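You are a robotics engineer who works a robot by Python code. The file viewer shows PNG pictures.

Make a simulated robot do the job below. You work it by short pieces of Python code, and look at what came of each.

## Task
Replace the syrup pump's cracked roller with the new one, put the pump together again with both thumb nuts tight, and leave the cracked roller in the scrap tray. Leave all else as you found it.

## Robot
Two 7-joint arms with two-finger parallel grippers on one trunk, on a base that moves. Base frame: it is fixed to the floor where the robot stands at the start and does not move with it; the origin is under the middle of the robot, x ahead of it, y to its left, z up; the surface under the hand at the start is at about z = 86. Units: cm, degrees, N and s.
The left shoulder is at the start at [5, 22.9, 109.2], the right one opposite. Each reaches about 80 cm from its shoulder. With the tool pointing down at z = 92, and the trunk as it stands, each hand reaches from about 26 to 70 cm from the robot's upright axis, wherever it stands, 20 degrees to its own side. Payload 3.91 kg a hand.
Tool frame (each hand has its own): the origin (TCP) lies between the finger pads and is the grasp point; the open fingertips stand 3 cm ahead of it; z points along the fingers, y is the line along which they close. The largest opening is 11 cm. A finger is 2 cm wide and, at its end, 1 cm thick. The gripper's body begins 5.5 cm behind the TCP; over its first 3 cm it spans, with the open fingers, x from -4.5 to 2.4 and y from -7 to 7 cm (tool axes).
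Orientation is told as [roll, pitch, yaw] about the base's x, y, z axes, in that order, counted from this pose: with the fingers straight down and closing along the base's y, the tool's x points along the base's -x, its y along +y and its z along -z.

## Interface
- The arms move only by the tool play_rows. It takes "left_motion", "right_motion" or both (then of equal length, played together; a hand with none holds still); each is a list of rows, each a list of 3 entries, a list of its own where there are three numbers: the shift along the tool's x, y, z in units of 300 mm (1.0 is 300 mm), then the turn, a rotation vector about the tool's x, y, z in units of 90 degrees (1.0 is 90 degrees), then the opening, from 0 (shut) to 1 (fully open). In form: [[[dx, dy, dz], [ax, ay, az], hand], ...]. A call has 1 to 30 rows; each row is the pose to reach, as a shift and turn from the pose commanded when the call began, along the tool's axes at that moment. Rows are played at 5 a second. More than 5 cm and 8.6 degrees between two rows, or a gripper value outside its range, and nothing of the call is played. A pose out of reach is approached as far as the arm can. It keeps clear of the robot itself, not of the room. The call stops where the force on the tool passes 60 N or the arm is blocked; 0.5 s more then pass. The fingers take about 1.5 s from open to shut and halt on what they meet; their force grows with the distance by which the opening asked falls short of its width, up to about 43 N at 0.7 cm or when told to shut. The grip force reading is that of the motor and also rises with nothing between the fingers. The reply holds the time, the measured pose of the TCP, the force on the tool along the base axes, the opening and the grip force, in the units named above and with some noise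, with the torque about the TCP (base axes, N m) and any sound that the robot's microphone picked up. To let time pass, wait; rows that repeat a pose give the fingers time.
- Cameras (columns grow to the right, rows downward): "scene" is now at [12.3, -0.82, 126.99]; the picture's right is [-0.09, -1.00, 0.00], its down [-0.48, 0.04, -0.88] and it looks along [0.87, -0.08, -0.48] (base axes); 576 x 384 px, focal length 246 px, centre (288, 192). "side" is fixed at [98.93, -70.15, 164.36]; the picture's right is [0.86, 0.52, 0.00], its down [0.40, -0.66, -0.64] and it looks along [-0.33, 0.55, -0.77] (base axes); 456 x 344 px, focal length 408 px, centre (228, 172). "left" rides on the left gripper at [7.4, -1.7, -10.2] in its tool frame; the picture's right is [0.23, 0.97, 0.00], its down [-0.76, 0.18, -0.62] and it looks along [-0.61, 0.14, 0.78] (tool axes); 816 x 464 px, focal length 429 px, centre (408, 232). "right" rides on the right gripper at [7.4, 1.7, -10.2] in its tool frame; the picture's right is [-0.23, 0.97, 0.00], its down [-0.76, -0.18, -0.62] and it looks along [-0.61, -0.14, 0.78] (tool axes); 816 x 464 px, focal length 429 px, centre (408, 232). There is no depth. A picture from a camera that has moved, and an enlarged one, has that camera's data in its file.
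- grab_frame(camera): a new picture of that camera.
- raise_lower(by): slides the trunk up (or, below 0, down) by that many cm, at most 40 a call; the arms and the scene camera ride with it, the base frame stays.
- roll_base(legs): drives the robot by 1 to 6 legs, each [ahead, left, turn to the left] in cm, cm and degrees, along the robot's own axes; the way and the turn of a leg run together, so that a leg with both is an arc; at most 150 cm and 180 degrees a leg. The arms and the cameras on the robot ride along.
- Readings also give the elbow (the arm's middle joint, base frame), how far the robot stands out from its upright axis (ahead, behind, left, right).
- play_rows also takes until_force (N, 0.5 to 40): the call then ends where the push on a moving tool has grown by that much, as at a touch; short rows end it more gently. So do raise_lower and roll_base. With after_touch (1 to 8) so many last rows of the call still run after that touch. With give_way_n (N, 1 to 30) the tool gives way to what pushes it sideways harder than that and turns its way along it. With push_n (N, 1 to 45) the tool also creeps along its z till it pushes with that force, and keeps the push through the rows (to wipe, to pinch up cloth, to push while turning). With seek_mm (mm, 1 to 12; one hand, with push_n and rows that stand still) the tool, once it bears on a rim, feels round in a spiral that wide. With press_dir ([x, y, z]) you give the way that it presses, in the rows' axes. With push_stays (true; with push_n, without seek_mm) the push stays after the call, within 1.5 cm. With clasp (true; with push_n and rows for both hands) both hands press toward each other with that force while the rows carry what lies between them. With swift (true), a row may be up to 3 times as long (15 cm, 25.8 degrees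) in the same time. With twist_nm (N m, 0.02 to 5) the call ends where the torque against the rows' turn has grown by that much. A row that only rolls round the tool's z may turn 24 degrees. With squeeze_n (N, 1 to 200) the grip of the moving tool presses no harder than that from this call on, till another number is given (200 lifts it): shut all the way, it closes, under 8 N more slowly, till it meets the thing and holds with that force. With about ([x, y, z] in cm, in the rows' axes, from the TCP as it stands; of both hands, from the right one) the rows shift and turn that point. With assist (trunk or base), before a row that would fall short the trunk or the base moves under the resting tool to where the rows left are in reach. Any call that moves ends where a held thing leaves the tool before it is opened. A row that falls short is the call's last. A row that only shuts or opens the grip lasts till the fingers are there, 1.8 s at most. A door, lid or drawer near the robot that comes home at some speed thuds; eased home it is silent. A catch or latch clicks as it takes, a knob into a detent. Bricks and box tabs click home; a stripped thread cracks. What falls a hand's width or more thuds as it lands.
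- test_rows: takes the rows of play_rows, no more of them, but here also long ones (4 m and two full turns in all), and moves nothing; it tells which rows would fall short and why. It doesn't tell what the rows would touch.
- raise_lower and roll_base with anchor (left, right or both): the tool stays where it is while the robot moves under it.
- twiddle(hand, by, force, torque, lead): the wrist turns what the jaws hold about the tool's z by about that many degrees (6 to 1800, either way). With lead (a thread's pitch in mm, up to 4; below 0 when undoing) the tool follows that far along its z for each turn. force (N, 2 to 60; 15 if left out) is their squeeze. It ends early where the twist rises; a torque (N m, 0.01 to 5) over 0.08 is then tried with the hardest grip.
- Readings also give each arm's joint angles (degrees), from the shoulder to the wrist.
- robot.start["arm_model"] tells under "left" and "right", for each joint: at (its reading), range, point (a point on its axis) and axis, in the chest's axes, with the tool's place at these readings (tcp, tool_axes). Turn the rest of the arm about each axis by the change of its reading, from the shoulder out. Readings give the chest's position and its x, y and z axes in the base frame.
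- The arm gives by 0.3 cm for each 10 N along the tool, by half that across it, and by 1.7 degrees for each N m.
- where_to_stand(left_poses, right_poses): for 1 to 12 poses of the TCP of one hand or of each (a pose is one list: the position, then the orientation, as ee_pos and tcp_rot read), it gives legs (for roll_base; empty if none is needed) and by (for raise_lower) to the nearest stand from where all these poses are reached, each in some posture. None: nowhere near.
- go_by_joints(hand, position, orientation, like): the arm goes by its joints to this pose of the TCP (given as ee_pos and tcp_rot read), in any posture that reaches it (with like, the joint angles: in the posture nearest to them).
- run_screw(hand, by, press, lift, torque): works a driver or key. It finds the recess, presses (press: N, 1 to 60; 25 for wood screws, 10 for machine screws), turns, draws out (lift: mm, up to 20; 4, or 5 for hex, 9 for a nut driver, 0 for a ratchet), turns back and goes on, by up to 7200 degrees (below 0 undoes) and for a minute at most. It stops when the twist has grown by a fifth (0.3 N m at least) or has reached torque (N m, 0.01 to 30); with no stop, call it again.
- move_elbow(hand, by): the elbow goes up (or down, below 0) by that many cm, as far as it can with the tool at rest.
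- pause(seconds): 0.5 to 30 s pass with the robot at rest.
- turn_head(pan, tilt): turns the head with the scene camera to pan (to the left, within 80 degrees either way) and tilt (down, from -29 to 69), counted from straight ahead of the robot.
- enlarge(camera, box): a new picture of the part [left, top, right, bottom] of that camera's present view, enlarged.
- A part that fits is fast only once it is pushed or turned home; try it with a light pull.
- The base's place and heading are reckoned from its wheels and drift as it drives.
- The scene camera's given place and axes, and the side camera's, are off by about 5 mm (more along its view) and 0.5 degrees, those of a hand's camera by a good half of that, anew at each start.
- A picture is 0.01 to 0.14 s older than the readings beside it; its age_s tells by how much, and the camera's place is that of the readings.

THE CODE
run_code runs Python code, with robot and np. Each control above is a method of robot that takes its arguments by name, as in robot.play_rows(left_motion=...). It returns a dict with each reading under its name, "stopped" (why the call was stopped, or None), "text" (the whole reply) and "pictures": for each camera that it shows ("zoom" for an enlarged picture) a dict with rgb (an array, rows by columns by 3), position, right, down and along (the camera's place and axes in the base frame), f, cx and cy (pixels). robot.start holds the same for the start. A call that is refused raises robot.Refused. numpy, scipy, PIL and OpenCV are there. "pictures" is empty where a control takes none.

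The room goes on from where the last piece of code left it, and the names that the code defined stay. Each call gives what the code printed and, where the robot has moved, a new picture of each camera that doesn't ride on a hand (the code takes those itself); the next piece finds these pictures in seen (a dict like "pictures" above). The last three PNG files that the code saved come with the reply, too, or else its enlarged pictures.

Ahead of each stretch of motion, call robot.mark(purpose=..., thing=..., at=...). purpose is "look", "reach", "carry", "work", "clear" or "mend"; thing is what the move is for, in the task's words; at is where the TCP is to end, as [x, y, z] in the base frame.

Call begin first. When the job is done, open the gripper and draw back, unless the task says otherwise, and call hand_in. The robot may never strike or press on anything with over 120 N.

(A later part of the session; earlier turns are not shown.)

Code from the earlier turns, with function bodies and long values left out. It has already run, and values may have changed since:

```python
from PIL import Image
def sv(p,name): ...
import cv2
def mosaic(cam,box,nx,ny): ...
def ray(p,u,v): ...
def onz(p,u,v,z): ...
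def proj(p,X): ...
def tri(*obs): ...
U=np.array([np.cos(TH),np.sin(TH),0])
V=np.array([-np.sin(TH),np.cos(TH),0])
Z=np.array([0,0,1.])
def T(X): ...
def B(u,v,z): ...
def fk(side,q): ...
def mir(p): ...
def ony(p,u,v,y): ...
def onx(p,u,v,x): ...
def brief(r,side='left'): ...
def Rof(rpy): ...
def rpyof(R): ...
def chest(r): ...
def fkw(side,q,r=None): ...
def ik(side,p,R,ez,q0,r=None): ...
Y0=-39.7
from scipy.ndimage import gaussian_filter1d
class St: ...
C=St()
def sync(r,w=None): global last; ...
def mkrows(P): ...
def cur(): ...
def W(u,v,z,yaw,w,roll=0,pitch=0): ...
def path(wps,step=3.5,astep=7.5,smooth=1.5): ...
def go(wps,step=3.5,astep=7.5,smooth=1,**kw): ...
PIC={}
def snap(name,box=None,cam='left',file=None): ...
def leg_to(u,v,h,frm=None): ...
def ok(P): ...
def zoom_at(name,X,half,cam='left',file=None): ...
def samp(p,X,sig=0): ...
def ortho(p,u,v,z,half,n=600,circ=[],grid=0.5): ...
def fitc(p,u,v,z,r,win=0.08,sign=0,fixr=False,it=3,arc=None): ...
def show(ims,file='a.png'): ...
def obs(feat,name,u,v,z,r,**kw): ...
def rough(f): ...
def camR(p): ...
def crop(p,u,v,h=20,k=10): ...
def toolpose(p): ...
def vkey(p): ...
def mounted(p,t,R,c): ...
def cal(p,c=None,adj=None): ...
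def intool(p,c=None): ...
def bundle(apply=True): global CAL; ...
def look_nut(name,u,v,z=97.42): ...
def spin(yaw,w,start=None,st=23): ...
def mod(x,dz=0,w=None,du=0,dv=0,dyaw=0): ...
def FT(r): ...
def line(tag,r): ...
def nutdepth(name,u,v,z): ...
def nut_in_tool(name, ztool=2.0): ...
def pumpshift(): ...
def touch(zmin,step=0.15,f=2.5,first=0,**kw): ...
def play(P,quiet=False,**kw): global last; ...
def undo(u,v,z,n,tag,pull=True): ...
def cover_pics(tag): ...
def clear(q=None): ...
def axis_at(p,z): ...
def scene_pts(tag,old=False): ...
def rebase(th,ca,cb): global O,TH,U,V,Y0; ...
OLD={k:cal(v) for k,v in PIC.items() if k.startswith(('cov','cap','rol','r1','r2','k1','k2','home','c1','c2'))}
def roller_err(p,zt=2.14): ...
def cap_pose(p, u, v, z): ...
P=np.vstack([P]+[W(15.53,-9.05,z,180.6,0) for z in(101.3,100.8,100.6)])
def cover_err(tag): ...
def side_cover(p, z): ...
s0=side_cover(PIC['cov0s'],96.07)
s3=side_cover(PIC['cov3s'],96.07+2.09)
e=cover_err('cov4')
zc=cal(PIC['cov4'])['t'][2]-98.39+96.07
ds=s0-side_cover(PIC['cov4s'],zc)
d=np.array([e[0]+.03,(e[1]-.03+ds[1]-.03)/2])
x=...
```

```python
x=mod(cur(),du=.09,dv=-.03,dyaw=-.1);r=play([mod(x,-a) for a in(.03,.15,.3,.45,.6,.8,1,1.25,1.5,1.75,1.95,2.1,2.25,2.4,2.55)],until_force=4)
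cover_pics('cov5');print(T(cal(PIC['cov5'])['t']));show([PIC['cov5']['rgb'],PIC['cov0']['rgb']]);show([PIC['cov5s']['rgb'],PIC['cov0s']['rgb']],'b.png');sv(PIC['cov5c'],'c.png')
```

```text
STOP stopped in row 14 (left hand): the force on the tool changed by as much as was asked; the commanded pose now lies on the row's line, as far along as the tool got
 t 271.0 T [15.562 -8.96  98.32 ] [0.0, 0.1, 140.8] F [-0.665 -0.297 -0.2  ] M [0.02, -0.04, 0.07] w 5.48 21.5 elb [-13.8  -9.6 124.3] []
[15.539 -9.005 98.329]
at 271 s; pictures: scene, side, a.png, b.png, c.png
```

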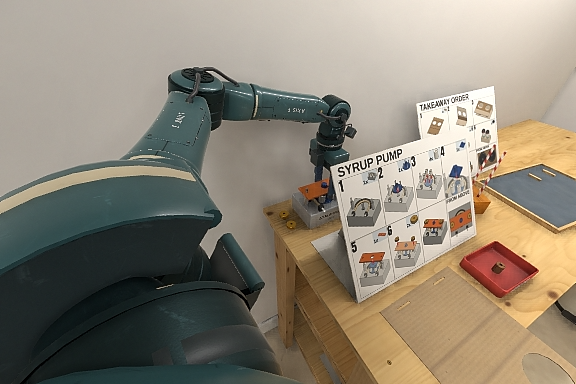

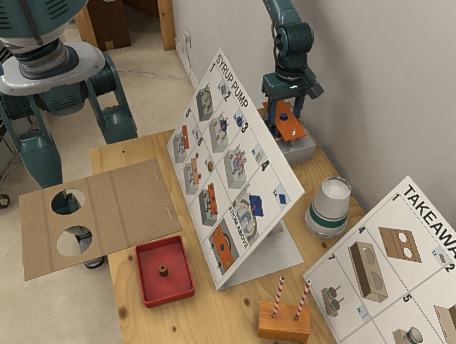

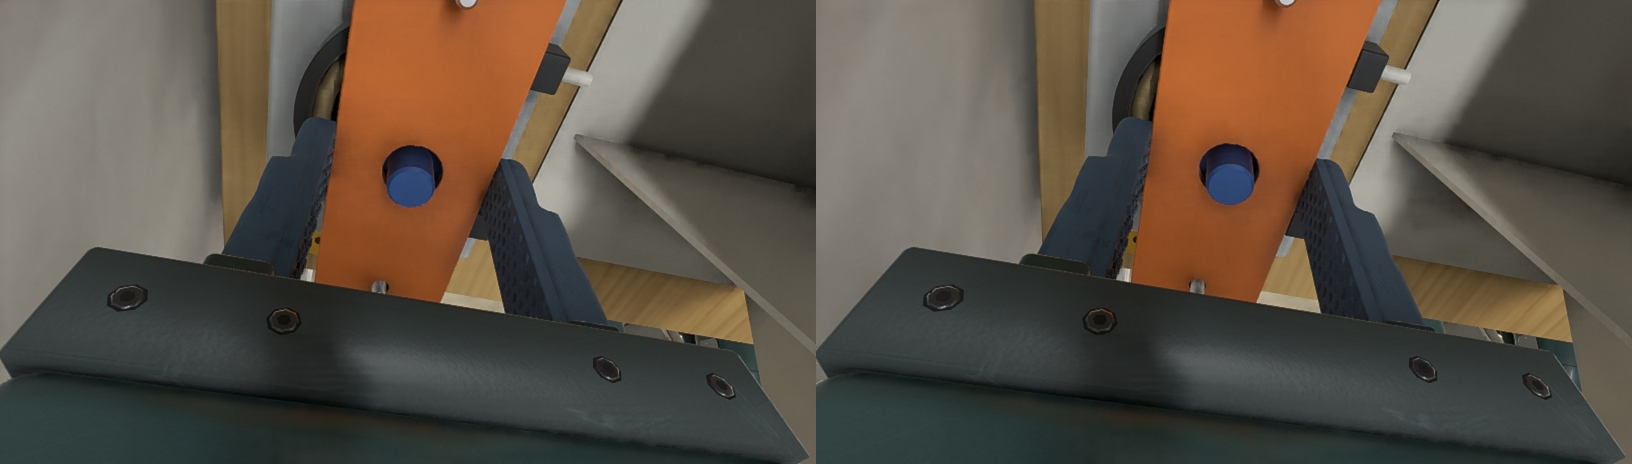

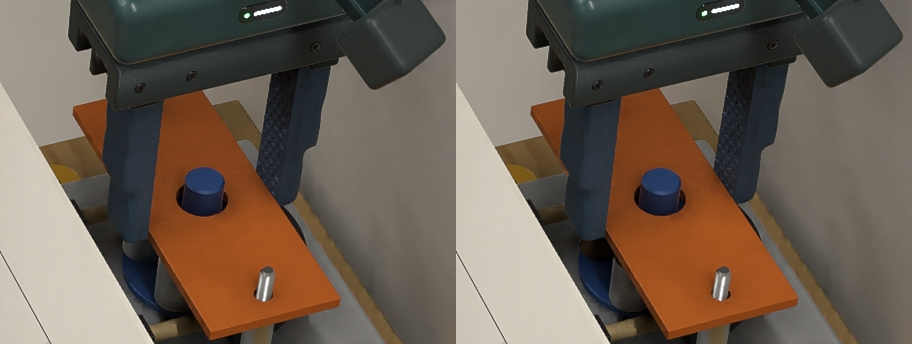

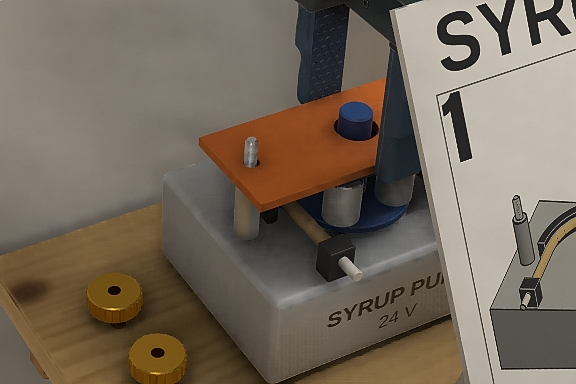

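```python
robot.mark(purpose='clear',thing='pump cover',at=list(C.p+4*Z))
play([mod(cur(),w=6.6)],quiet=True)
robot.mark(purpose='reach',thing='far thumb nut',at=list(B(4.35,-10.5,89.5)))
x=cur();P=path([mod(x,2.5),W(14,-9.2,102.5,180,6),W(5,-10.5,102.3,180,4.5),W(4.4,-10.6,99,180,3.7),W(4.4,-10.6,95.5,180,3.7)],step=3)
def find_nut(p,u,v,z):
    im=ortho(p,u,v,z,0.75,150).astype(float);m=(im[...,0]<0.62*np.median(im[...,0]));ys,xs=np.nonzero(m)
    return fitc(p,u-.75+(xs.mean()+.5)/100,v+.75-(ys.mean()+.5)/100,z,0.33,win=0.1,sign=1,it=5)
if ok(P):
    play(P);p=zoom_at('nb1',B(4.35,-10.5,87.3),2.2,file='a.png');f=find_nut(p,4.4,-10.5,87.35);print(f,axis_at(p,87),cal(p)['t'][2],T(cal(p)['t']))
    show([ortho(p,4.4,-10.5,87.35,1.8,500,circ=[f[:3]])],'b.png')
    print('from earlier',find_nut(OLD['capT'],4.4,-10.5,87.35),find_nut(OLD['capT'],4.4,-5.7,87.35))
```

```text
t 273.7 T [  4.371 -10.462  95.48 ] [0.2, 0.3, 140.1] F [-0.178 -0.41   1.1  ] M [0.0, 0.02, 0.02] w 3.7 0.0 elb [-24.9  -7.4 121.5] []
[  4.285 -10.461   0.332   0.001] [  4.324 -10.569  87.   ] 95.39674468690013 [  4.297 -10.533  95.397]
from earlier [  4.299 -10.622   0.323   0.005] [ 4.368 -5.873  0.32   0.006]
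at 274 s; pictures: scene, side, a.png, b.png
```

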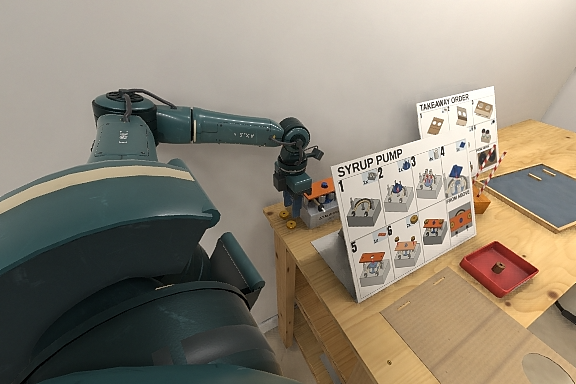

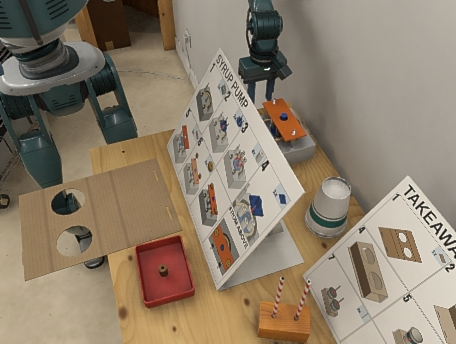

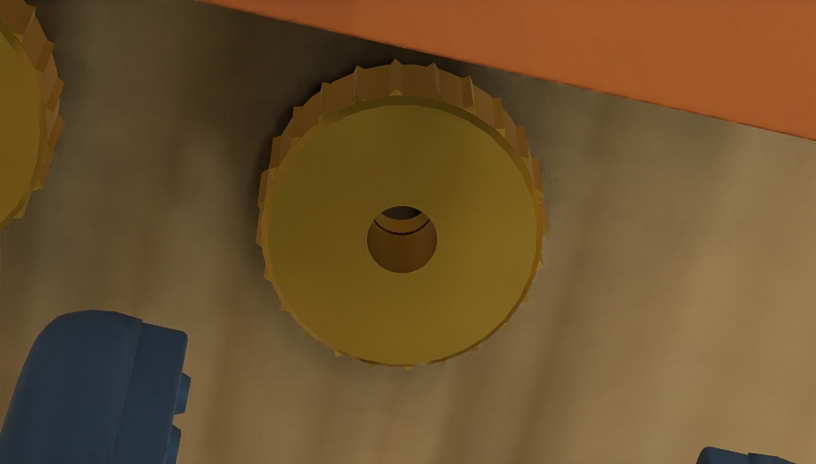

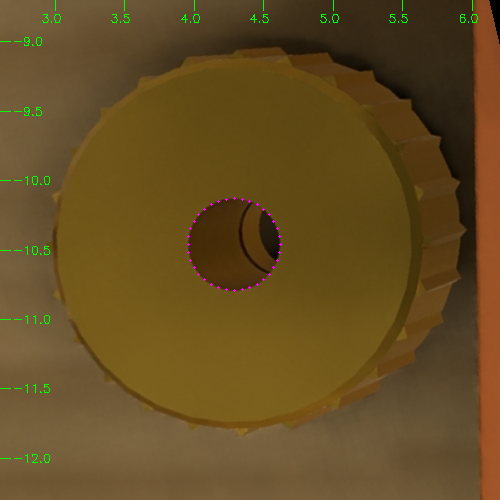

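```python
def pick_nut(u,v,dx,thing,at):
    x=mod(cur(),du=dx[0],dv=dx[1]);play([mod(x,z-x[2]) for z in(94,92,90.6,89.8,89.55)])
    p=snap('h');d=np.array([u,v])-axis_at(p,87)[:2];print('left over',d,cal(p)['t'][2])
    if np.linalg.norm(d)>0.35:return False
    x=mod(cur(),du=d[0]*.7,dv=d[1]*.7,w=0);play([x]*4,squeeze_n=20)
    robot.mark(purpose='carry',thing=thing,at=list(at))
    x=cur();play([mod(x,a) for a in(.6,2,4.5,7)]);print(nut_in_tool('nh'));return True
pick_nut(4.32,-10.5,(-.03,.04),'far thumb nut',B(21.28,-8.88,99.8))
show([PIC['nh']['rgb'],PIC['uB']['rgb']]);zoom_at('g2',B(5,-9,90),5,'scene','c.png');
```

```text
t 275.1 T [  4.257 -10.544  89.55 ] [0.2, 0.3, 140.1] F [-0.821  0.356 -0.3  ] M [0.01, 0.0, 0.0] w 3.7 0.0 elb [-23.   -7.7 120.9] []
left over [-0.004  0.059] 89.49938237148618
 t 276.9 T [  4.229 -10.542  89.55 ] [0.2, 0.3, 140.1] F [-0.062  0.027  0.23 ] M [0.0, 0.0, 0.0] w 2.54 21.2 elb [-23.   -7.7 120.9] []
 t 278.2 T [  4.346 -10.339  96.63 ] [0.2, 0.3, 140.1] F [-1.053  0.944 -1.2  ] M [0.01, -0.01, -0.04] w 2.54 21.5 elb [-24.9  -7.6 121.4] []
(array([-0.082, -0.261]), np.float64(0.015170387052347079), (None,))
at 278 s; pictures: scene, side, a.png, c.png
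```

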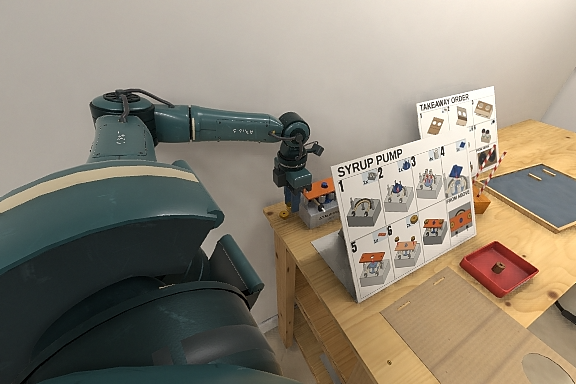

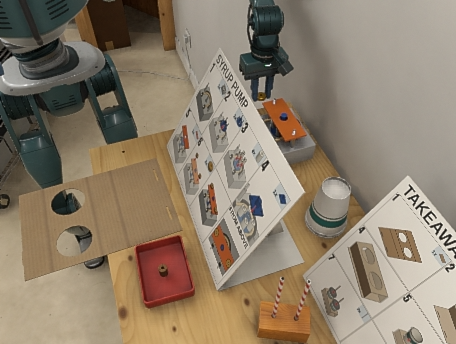

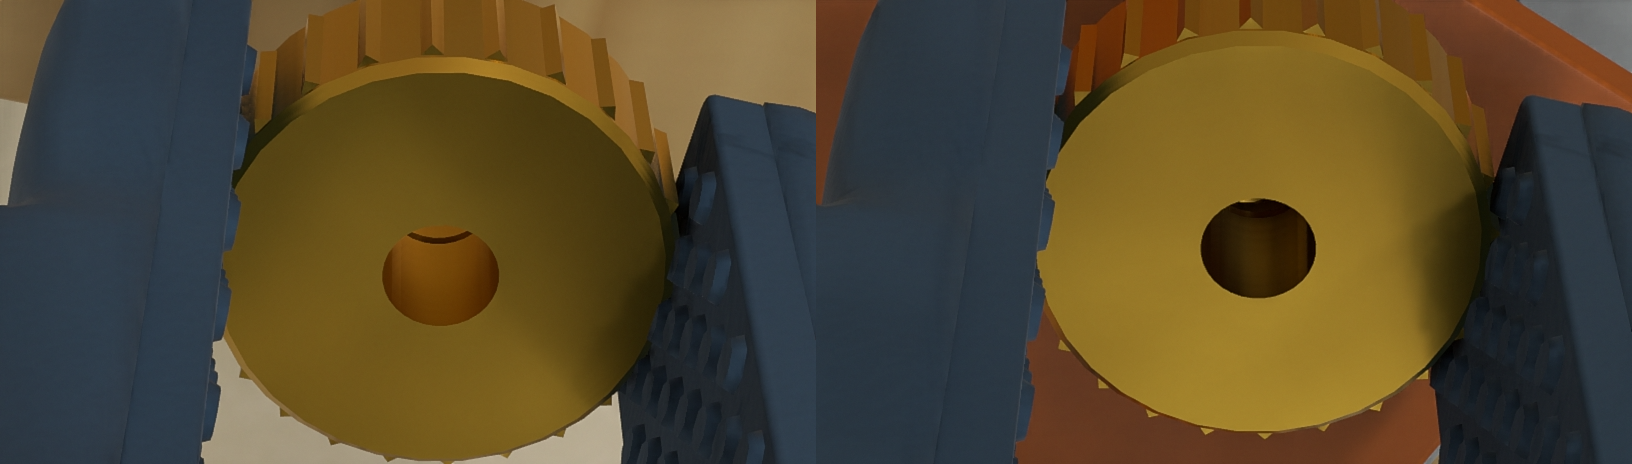

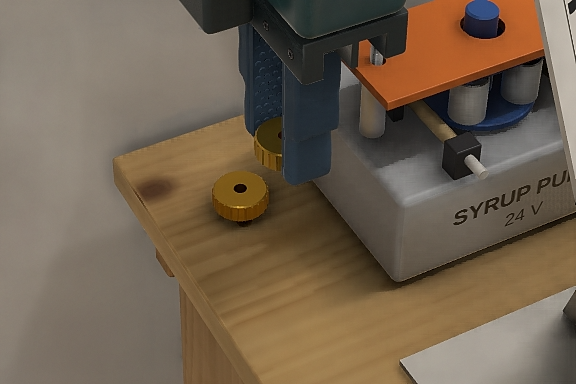

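```python
P=path([W(4.4,-10.5,103,180,0),W(10,-10,104.4,187,0),W(21.3,-9.0,104.3,200,0)],step=3)
if ok(P):
    play(P);p=snap('sb1',[270,30,560,195],file='a.png');f=fitc(p,21.28,-8.9,97.15,.2,win=.2,sign=-1,it=6);print(f,axis_at(p,97.2))
    show([ortho(p,21.3,-8.9,97.15,.8,500,circ=[f[:3]],grid=.2),ortho(p,21.3,-8.9,95.82,3.5,500,grid=1)],'b.png')
```

```text
t 280.6 T [ 21.278  -8.774 104.37 ] [0.1, -0.2, 159.9] F [-0.383 -0.321 -0.2  ] M [-0.01, 0.01, 0.0] w 2.54 21.2 elb [ -8.8 -12.3 125. ] []
[21.311 -8.859  0.199  0.002] [21.234 -8.803 97.2  ]
at 281 s; pictures: scene, side, a.png, b.png
```

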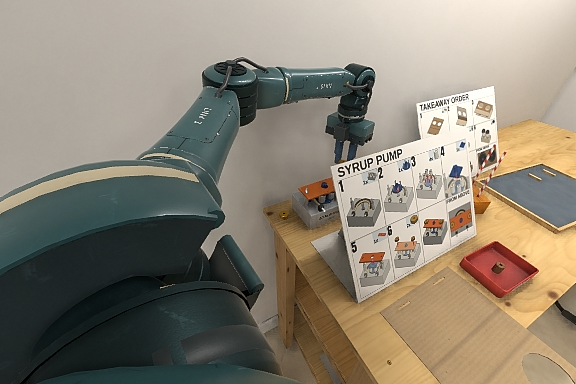

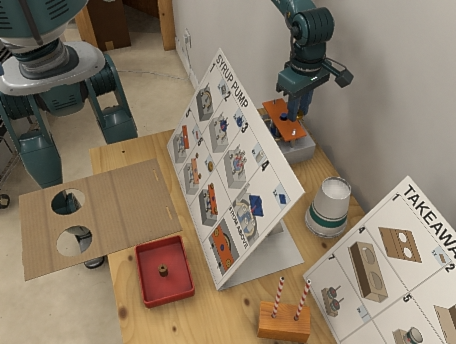

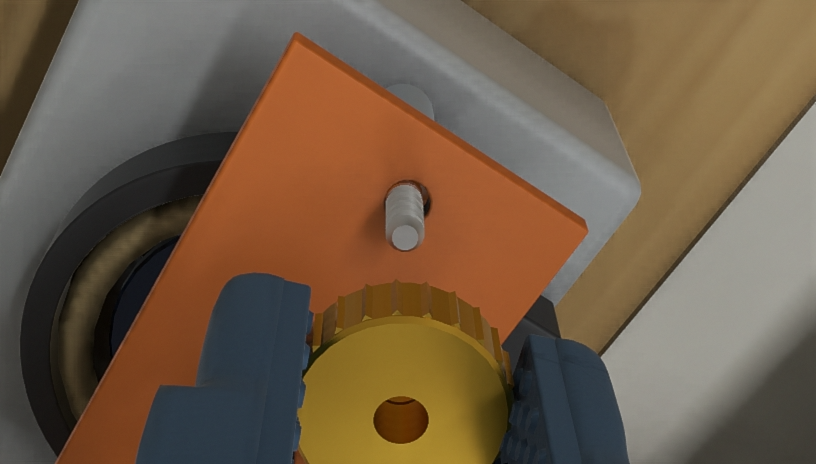

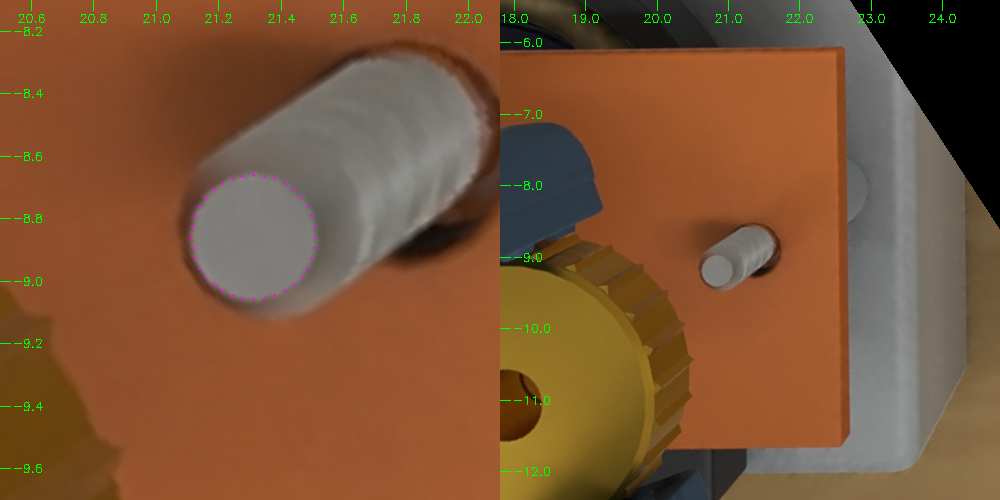

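```python
def oedge(p,pts,dirv,L=.45):
    q=cal(p);out=[]
    for P0 in pts:
        s=np.linspace(-L,L,181);X=P0+s[:,None]*dirv;c=samp(q,X,.8);o=(c[:,0]-c[:,1])/(c[:,0]+c[:,1]+1);out.append(T(X[np.gradient(gaussian_filter1d(o,2)).argmin()]))
    return np.array(out)
def edgesB(p):
    e=oedge(p,[B(22.5,v,95.42) for v in(-6.5,-6.8,-7.1,-7.4,-7.7)],U)[:,0];b=oedge(p,[B(u,-6.1,95.42) for u in(21.6,21.8,22,22.2)],V)[:,1]
    print('  edges',e,b);return np.array([np.median(e),np.median(b)])
def nut_tool(p,zt=2.05):
    q=cal(p);X=T(q['t']+q['R']@[0,0,zt]);f=fitc(p,X[0],X[1],X[2],.33,win=.2,it=6);print('  nut hole',f);return np.r_[(q['R'].T@(B(f[0],f[1],X[2])-q['t']))[:2],zt+1.42]
def nut_tip(p): q=cal(p);return T(q['t']+q['R']@NT)
NT=nut_tool(PIC['nh']);print(NT)
offS=f[:2]-edgesB(PIC['sb1']);d=f[:2]-nut_tip(PIC['sb1'])[:2];print(offS,d)
x=mod(cur(),du=d[0]*.6,dv=d[1]*.6);play([mod(x,z-x[2]) for z in(103.3,102.1,101.3,100.95)])
p=snap('sb2',[270,60,560,225],file='a.png');d=edgesB(p)+offS-nut_tip(p)[:2];print(d,nut_tip(p));zoom_at('g1',B(21,-9,97),3,'side','b.png');
```

```text
nut hole [  4.298 -10.401   0.331   0.001]
[-0.029 -0.007  3.47 ]
  edges [22.53  22.54  22.545 22.55  22.55 ] [-6.09  -6.09  -6.095 -6.1  ]
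[-1.234 -2.767] [ 0.1   -0.064]
 t 281.8 T [ 21.24   -8.884 101.01 ] [0.1, -0.2, 159.8] F [ 0.628 -0.126 -0.3  ] M [0.0, 0.03, -0.01] w 2.54 21.1 elb [ -8.2 -12.3 123.9] []
  edges [22.5   22.505 22.51  22.515 22.515] [-6.14  -6.14  -6.145 -6.145]
[0.111 0.076] [21.165 -8.985 97.527]
at 282 s; pictures: scene, side, a.png, b.png
```

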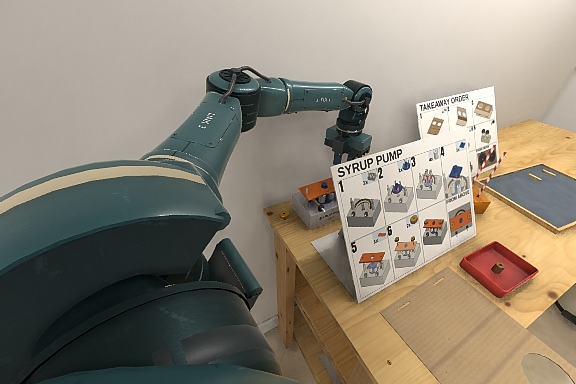

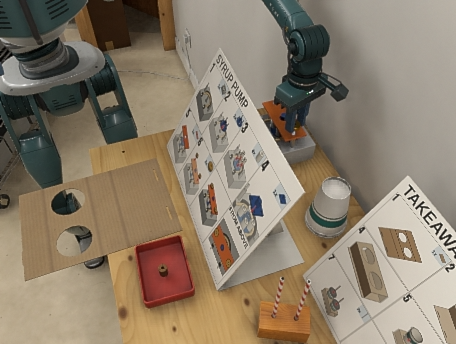

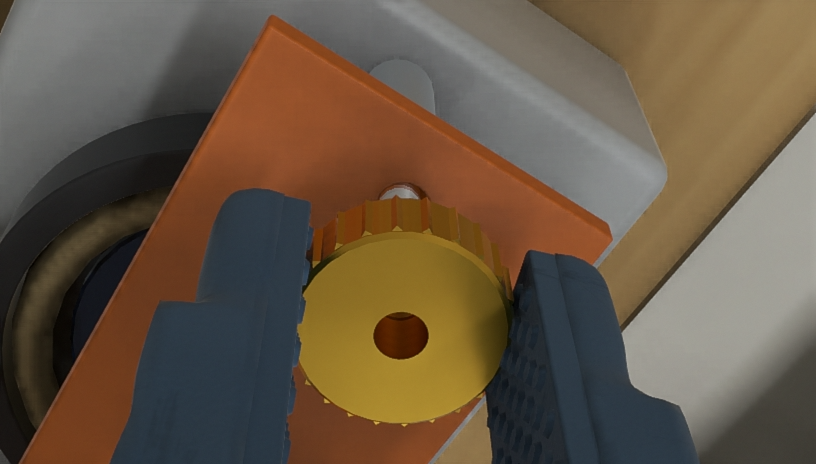

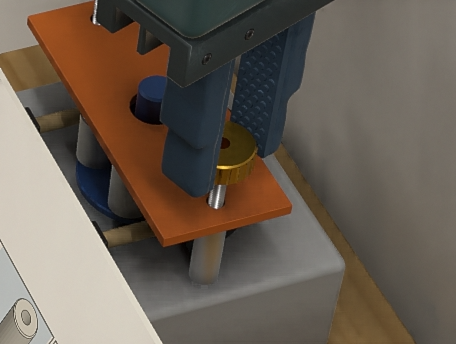

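```python
x=mod(cur(),du=d[0]*.85,dv=d[1]*.85);r=play([mod(x,-a) for a in np.arange(.02,1.8,.14)],until_force=3)
p=snap('sb3',[270,60,560,225],file='a.png');d=edgesB(p)+offS-nut_tip(p)[:2];print(d,nut_tip(p),T(C.p));zoom_at('g1',B(21,-9,97),3,'side','b.png');snap('h',[338,133,476,211],file='c.png');
```

```text
STOP stopped in row 7 (left hand): the force on the tool changed by as much as was asked; the commanded pose now lies on the row's line, as far along as the tool got
 t 283.7 T [ 21.285  -8.938 100.55 ] [0.1, -0.1, 159.8] F [-0.232  0.588 -1.1  ] M [0.01, -0.03, -0.03] w 2.54 20.9 elb [ -8.3 -12.4 123.8] []
  edges [22.47  22.475 22.48  22.485 22.485] [-6.16  -6.16  -6.165 -6.16 ]
[-0.03   0.043] [21.276 -8.969 97.015] [ 21.454  -8.974 100.55 ]
at 284 s; pictures: scene, side, a.png, b.png, c.png
```

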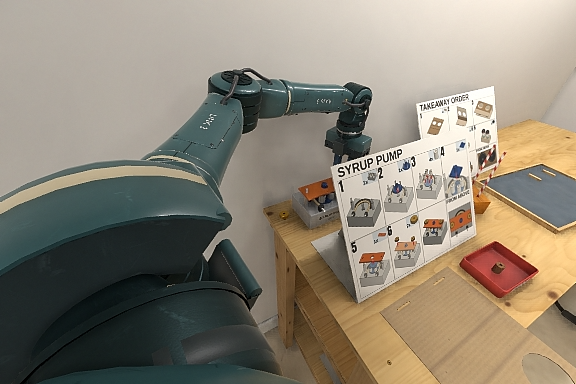

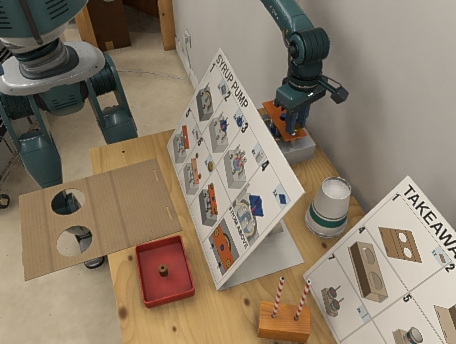

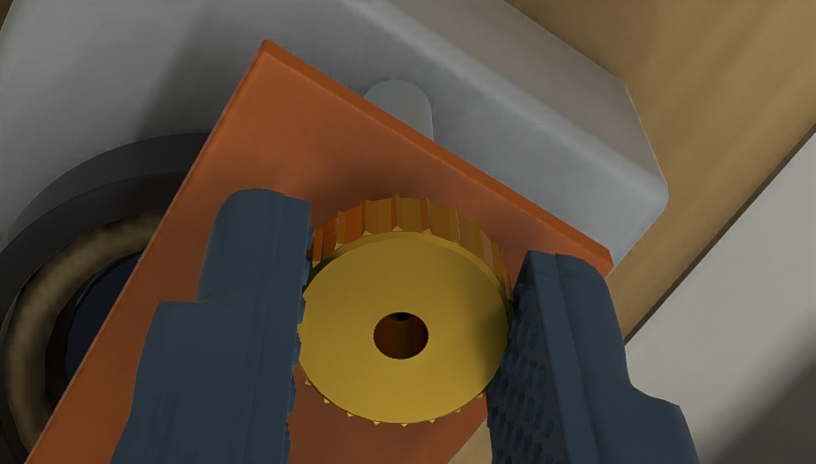

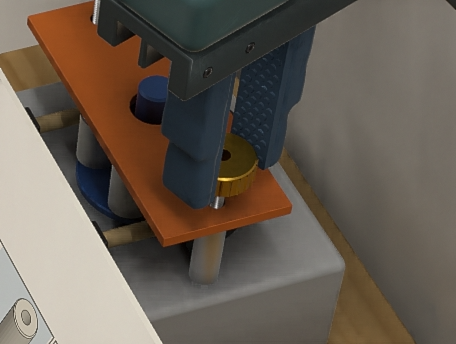

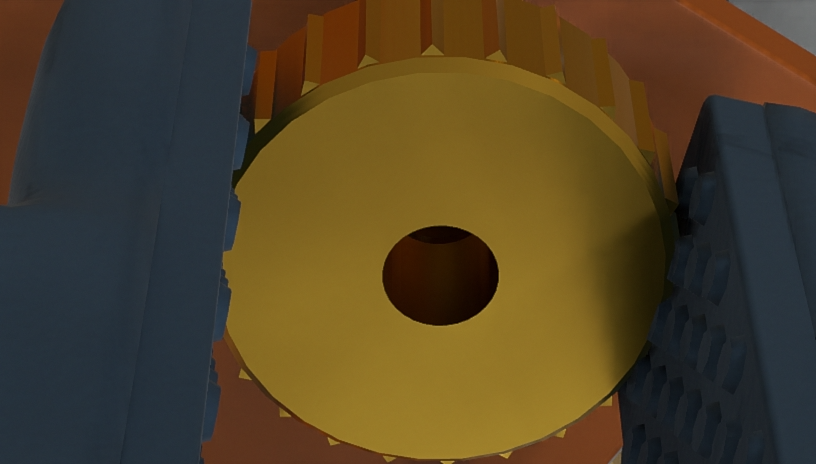

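```python
x=mod(cur(),du=-.04,dv=.05);r=play([mod(x,-a) for a in np.arange(-.05,1.35,.12)],until_force=6)
p=snap('sb3',[270,60,560,225],file='a.png');d=edgesB(p)+offS-nut_tip(p)[:2];print(d,nut_tip(p),T(C.p));zoom_at('g1',B(21,-9,97),3,'side','b.png');snap('h',[338,133,476,211],file='c.png');
```

```text
STOP stopped in row 9 (left hand): the force on the tool changed by as much as was asked; the commanded pose now lies on the row's line, as far along as the tool got
 t 286.1 T [21.469 -8.784 99.73 ] [0.1, 0.1, 159.9] F [ 0.475 -0.255  0.3  ] M [-0.04, -0.02, 0.01] w 2.54 21.0 elb [ -8.  -12.5 123.5] []
  edges [22.63  22.635 22.635 22.645 22.645] [-6.11 -6.11 -6.11 -6.11]
[-0.021 -0.008] [21.422 -8.869 96.248] [21.414 -8.924 99.73 ]
at 286 s; pictures: scene, side, a.png, b.png, c.png
```

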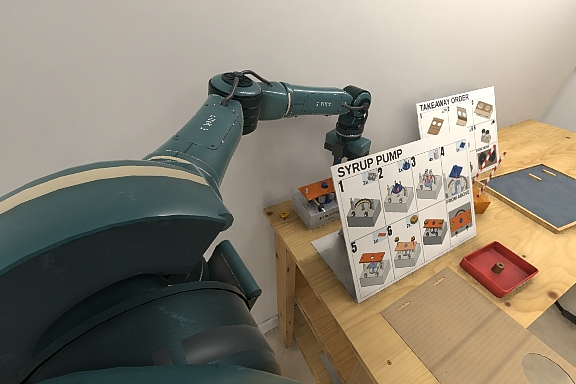

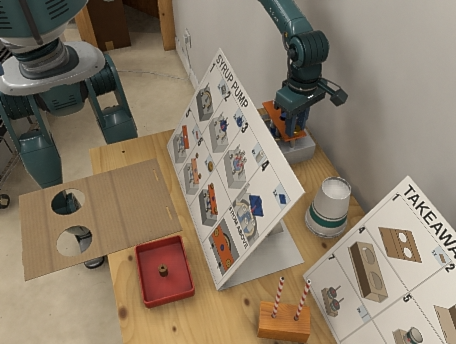

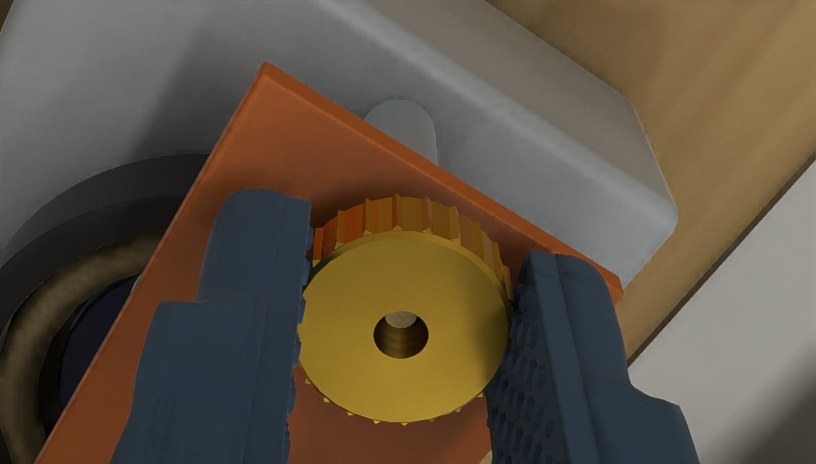

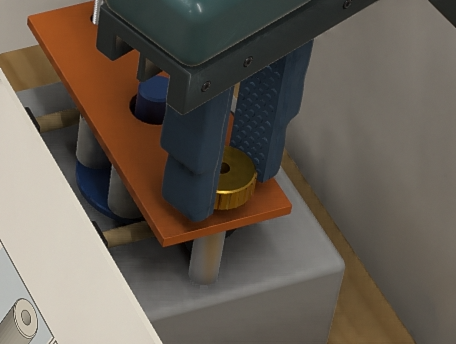

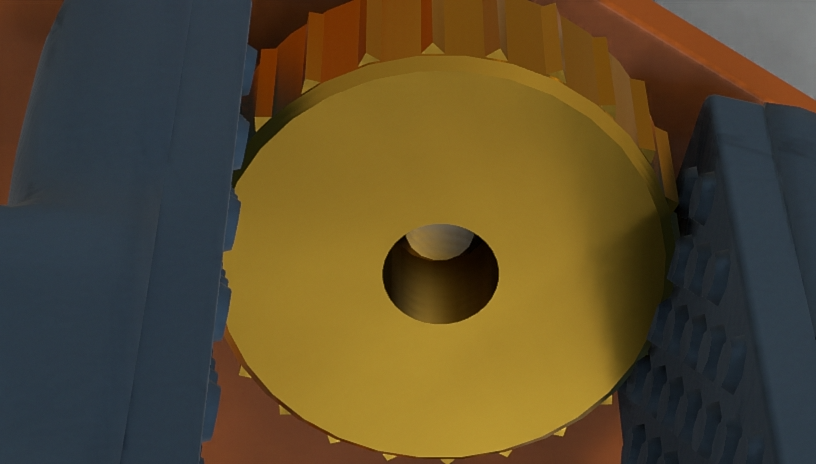

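```python
def depth(name='d',zt=2.05):
    p=snap(name,[338,133,476,211]);q=cal(p);X=T(q['t']+q['R']@[0,0,zt]);z=X[2]
    o=fitc(p,X[0],X[1],z,.33,win=.28,it=7,sign=0,fixr=True)
    im=ortho(p,X[0],X[1],z,0.8,160).astype(float);m=(im[...,0]<0.62*np.median(im[...,0]))|(im[...,2]>0.55*im[...,0]);ys,xs=np.nonzero(m)
    f=fitc(p,X[0]-.8+(xs.mean()+.5)/100,X[1]+.8-(ys.mean()+.5)/100,z,.33,win=.06,it=4,fixr=True)
    c=T(q['position']);h=f[:2]-c[:2];L=np.linalg.norm(h);h/=L;s=np.linspace(-.28,.25,107)
    col=samp(q,np.array([B(*(f[:2]+a*h),z) for a in s]),1.0);k=np.gradient(gaussian_filter1d(col[:,2],1.5)).argmin()
    dep=(0.198-s[k])*(c[2]-z)/(L+s[k])
    return round(float(dep),3),(q['R'].T@(B(f[0],f[1],z)-q['t']))[:2],round(float(f[3]),4)
print(depth())
robot.mark(purpose='work',thing='far thumb nut',at=list(B(21.35,-8.92,99.3)))
uB,vB=21.38,-8.96
P=[W(uB,vB,99.5,200,0)];P+=spin(20,0,P[-1],st=16);r=play(P,twist_nm=0.2);print(depth())
def doup(u,v,z,n,press=0.0,st=23,sq=15):
    for i in range(n):
        P=[mod(cur(),w=3.4),W(u,v,z,C.e[2]-Y0+7,3.4)];P+=spin(200,3.4,P[-1]);P.append(mod(P[-1],w=0))
        if press:P.append(mod(P[-1],-press))
        r=play(P,quiet=True,squeeze_n=sq)
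        if r['stopped']:break
        r=play(spin(20,0,st=st),quiet=True,twist_nm=0.15);line(f'stroke {i}',r);d=depth();print('   ',d);z-=0.05
        if r['stopped'] or d[0]<0.15:break
    return z
if not r['stopped']:zB=doup(uB,vB,99.72,1,press=.25)
sv(PIC['d'],'a.png');print(pumpshift())
```

```text
(0.486, array([-0.018, -0.009]), 0.001)
 t 289.2 T [21.288 -8.831 99.65 ] [-0.2, 0.1, -20.1] F [0.292 0.897 2.1  ] M [-0.02, 0.05, 0.04] w 2.54 21.1 elb [ -8.5 -11.8 121.9] []
(0.435, array([-0.018, -0.01 ]), 0.001)
stroke 0 t 295.0 T [21.318 -8.884 99.75 ] [0.0, -0.4, -19.8] F [1.478 2.284 2.3  ] M [0.1, -0.01, 0.01] w 2.58 12.4 elb [ -8.5 -12.  122.4] []
    (0.39, array([ 0.082, -0.008]), 0.001)
[ 0.53 -0.13]
at 295 s; pictures: scene, side, a.png
```

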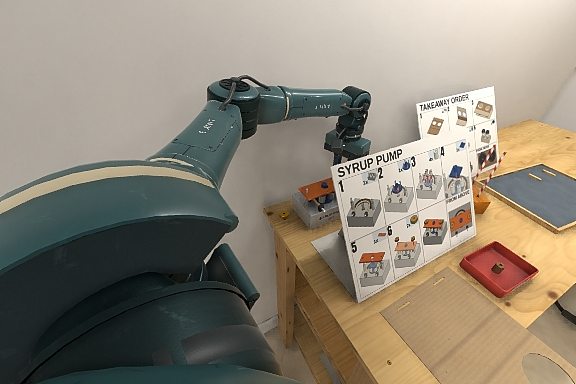

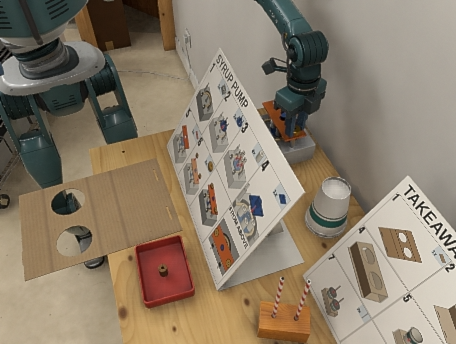

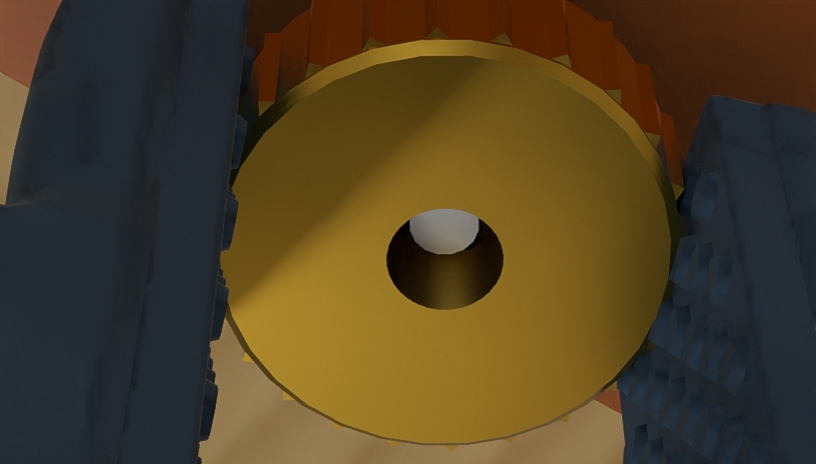

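```python
zB=doup(uB,vB+.04,99.62,6);print(zB,pumpshift());sv(PIC['d'],'a.png')
```

```text
stroke 0 t 301.0 T [21.326 -8.877 99.75 ] [-0.1, 0.0, -20.1] F [3.725 0.383 2.4  ] M [0.0, 0.02, 0.02] w 2.58 12.2 elb [ -8.6 -12.  122.5] []
    (0.336, array([ 0.109, -0.019]), 0.002)
stroke 1 t 306.6 T [21.337 -8.751 99.59 ] [-0.4, -0.1, -20.1] F [ 2.311  2.068 -0.1  ] M [0.05, -0.16, 0.0] w 2.58 12.5 elb [ -8.4 -12.3 122.2] []
    (0.287, array([ 0.157, -0.009]), 0.001)
stroke 2 t 312.3 T [21.34  -8.957 99.42 ] [0.0, -0.1, -20.3] F [ 0.   0.  -0.5] M [-0.02, 0.0, 0.04] w 2.58 12.6 elb [ -8.5 -12.2 122.3] []
    (0.242, array([ 0.055, -0.009]), 0.001)
stroke 3 t 318.4 T [21.353 -8.816 99.44 ] [-0.1, 0.3, -20.2] F [-0.101 -0.346 -1.5  ] M [-0.03, -0.06, -0.01] w 2.58 12.7 elb [ -8.3 -12.2 122.5] []
    (0.195, array([ 0.081, -0.006]), 0.0011)
stroke 4 t 324.6 T [21.265 -8.851 99.56 ] [-0.2, -0.2, -20.3] F [ 0.63  -0.907  1.8  ] M [-0.05, -0.04, 0.05] w 2.58 12.0 elb [ -8.4 -12.1 122.5] []
    (0.144, array([ 0.17, -0.03]), 0.0039)
99.37000000000002 [ 0.54 -0.05]
at 325 s; pictures: scene, side, a.png
```

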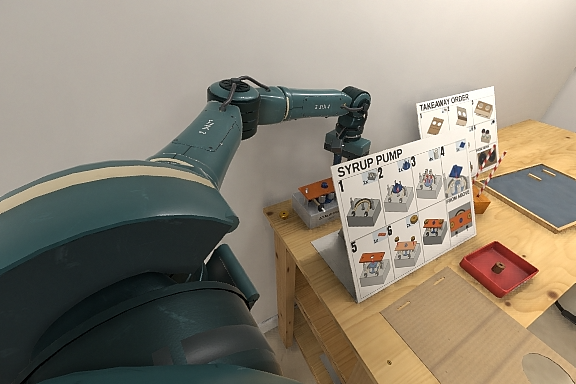

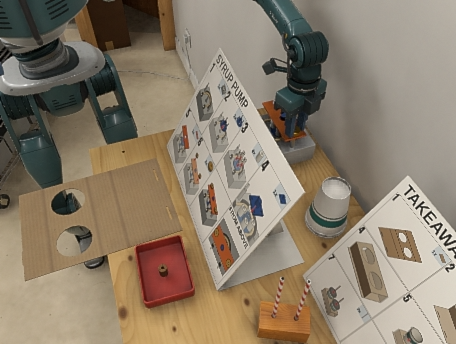

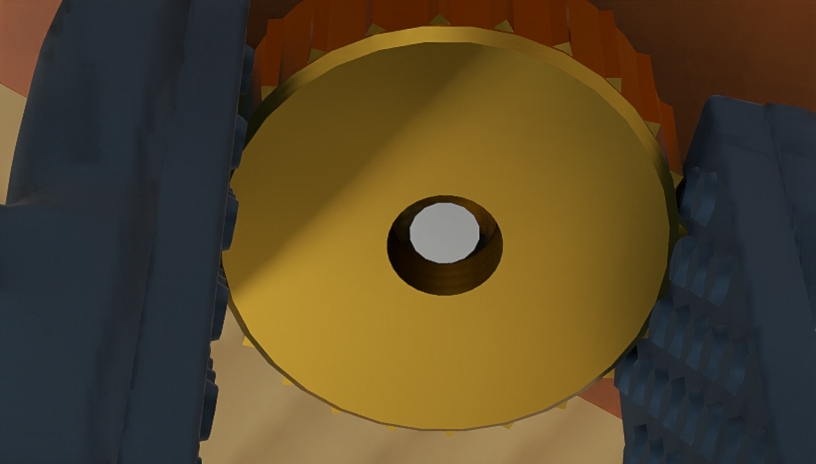

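```python
def regrip(u,v,z,yaw,sq):
    P=[mod(cur(),w=3.4),W(u,v,z,C.e[2]-Y0+7,3.4)];P+=spin(yaw,3.4,P[-1]);P.append(mod(P[-1],w=0));return play(P,quiet=True,squeeze_n=sq)
regrip(uB,vB+.02,99.35,205,38)
P=spin(85,0,st=20);P+=spin(12,0,P[-1],st=5);r=play(P,twist_nm=0.3);print(r['text'] if r['stopped'] else '');print(depth(),nut_in_tool('h',2.05),C.e[2]-Y0,pumpshift());sv(PIC['d'],'a.png')
```

```text
t 332.5 T [21.299 -8.861 99.39 ] [-0.1, -0.2, -27.8] F [1.221 2.59  0.6  ] M [-0.03, -0.1, 0.12] w 2.52 33.6 elb [ -8.5 -12.2 122.3] []

(0.086, array([ 0.089, -0.016]), 0.001) (array([ 0.089, -0.016]), np.float64(0.0013726845689260858), (np.float64(0.091), np.float64(0.2))) 12.0 [ 0.58 -0.03]
at 332 s; pictures: scene, side, a.png
```

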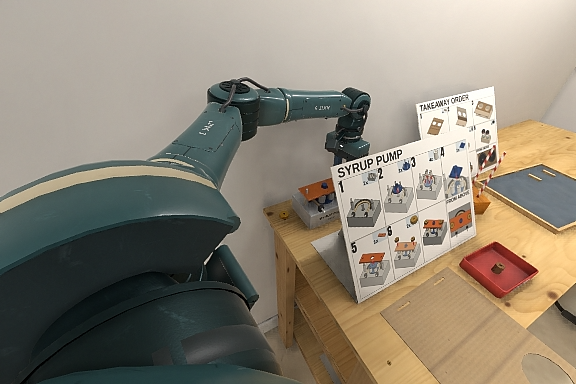

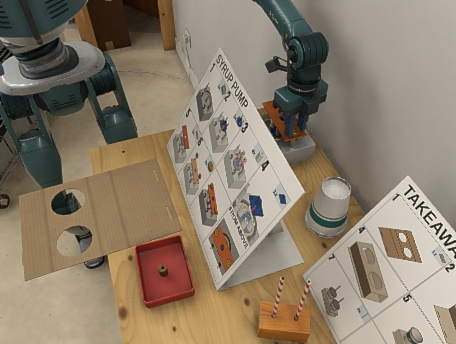

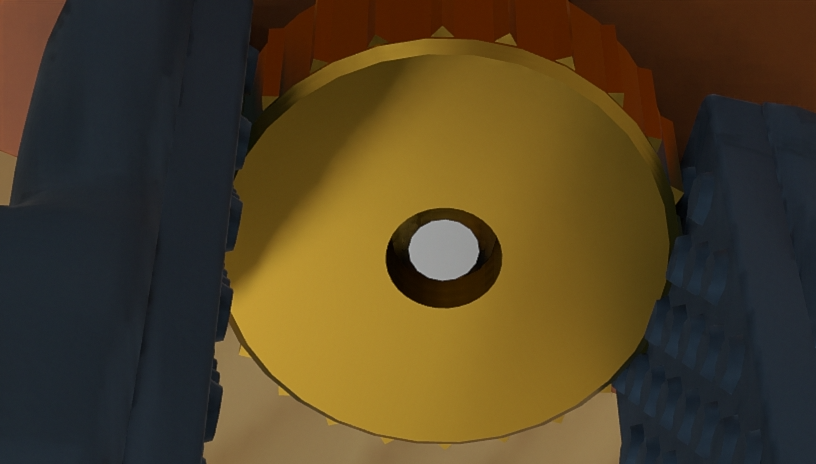

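```python
r=regrip(uB,vB+.04,99.35,200,40);line('grip',r);snap('t0',[338,133,476,211])
r=play(spin(170,0,st=2),twist_nm=0.28);print(r['text']);print(depth(),nut_in_tool('h',2.05),C.e[2]-Y0,pumpshift());show([PIC['t0']['rgb'],PIC['d']['rgb']])
```

```text
grip t 335.6 T [21.263 -8.865 99.34 ] [0.1, 0.0, 160.2] F [1.085 1.04  0.3  ] M [0.05, 0.01, 0.04] w 2.53 43.2 elb [ -7.8 -12.5 122.9] []
STOP stopped in row 11 (left hand): the torque grew by the amount asked; the commanded pose is now the measured one
 t 340.3 T [21.293 -8.853 99.36 ] [0.1, -0.1, 140.4] F [-0.01  -0.922 -0.3  ] M [0.23, -0.14, -0.03] w 2.5 42.6 elb [ -8.5 -12.2 122.6] []
t: 340.3
left_ee_pos: [76.98, -2.63, 99.36]
left_tcp_rot: [0.1, -0.1, 140.4]
left_force: [-0.6, -0.7, -0.3]
left_ft_torque: [0.23, -0.14, -0.03]
left_grip_width: 2.5
left_grip_force: 42.6
left_joint angles: [95.8, 54.1, -107.5, 60.1, -80.4, 80.7, -2.5]
left_elbow: [52.0, 13.94, 122.63]
right_ee_pos: [32.6, -44.89, 123.98]
right_tcp_rot: [0.0, -0.1, -32.3]
right_force: [-0.6, 0.0, 0.8]
right_ft_torque: [-0.01, 0.0, 0.0]
right_grip_width: 11.0
right_grip_force: 0.1
right_joint angles: [106.6, 33.9, -70.4, 101.3, -69.1, 114.6, -105.6]
right_elbow: [11.14, -61.48, 130.12]
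left joints allow a turn about the tool's z of: [170.0, -170.0]
trunk travel left (down, up): [-43.5, 6.8]
robot x, y, heading: [6.01, -12.51, -32.4]
stands out: [64.6, 29.5, 53.3, 45.4]
chest position: [6.19, -12.71, 121.65]
chest axes: [[0.8447, -0.5352, 0.0], [0.5352, 0.8447, 0.0], [0.0, 0.0, 1.0]]
head pan, tilt: [55.1, 38.0]
stops so far: 1
stopped in row 11 (left hand): the torque grew by the amount asked; the commanded pose is now the measured one
(0.086, array([ 0.064, -0.011]), 0.0009) (array([ 0.064, -0.011]), np.float64(0.0026779451803942422), (np.float64(0.09), np.float64(0.197))) 180.38042694936522 [ 0.53 -0.08]
at 340 s; pictures: scene, side, a.png
```

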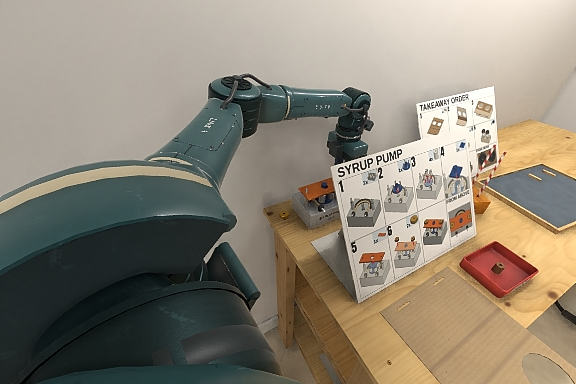

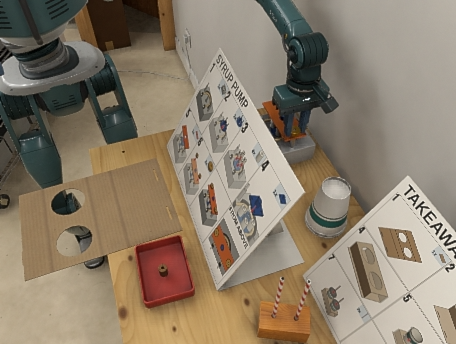

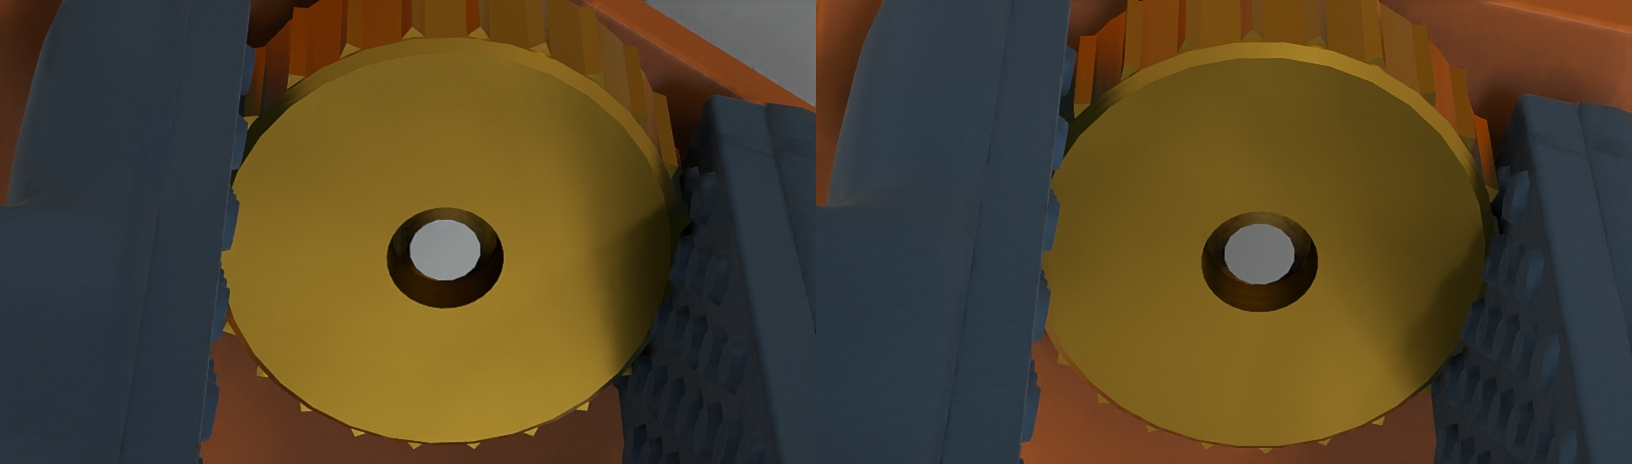

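```python
robot.mark(purpose='clear',thing='far thumb nut',at=list(C.p+3*Z))
play([mod(cur(),w=3.7)],quiet=True,squeeze_n=20)
robot.mark(purpose='reach',thing='near thumb nut',at=list(B(4.37,-5.8,89.5)))
x=cur();P=path([mod(x,2.2),W(19,-8.6,102.5,180,3.7),W(5,-6,102.3,180,3.7),W(4.4,-5.85,99,180,3.7),W(4.4,-5.85,91.3,180,3.7)],step=3)
if ok(P):
    play(P);p=zoom_at('na1',B(4.37,-5.8,87.3),2.2,file='a.png');f=find_nut(p,4.4,-5.8,87.45);d=f[:2]-axis_at(p,87)[:2];print(f,d,cal(p)['t'][2]);zoom_at('g1',B(19,-9,97),3,'side','b.png');
```

```text
t 343.6 T [ 4.294 -6.09  91.24 ] [0.1, -0.1, 140.4] F [0.536 0.45  0.3  ] M [0.01, 0.01, -0.01] w 3.73 0.2 elb [-23.7  -7.4 121. ] []
[ 4.295 -5.749  0.331  0.001] [-0.016  0.386] 91.23381363121612
at 344 s; pictures: scene, side, a.png, b.png
```

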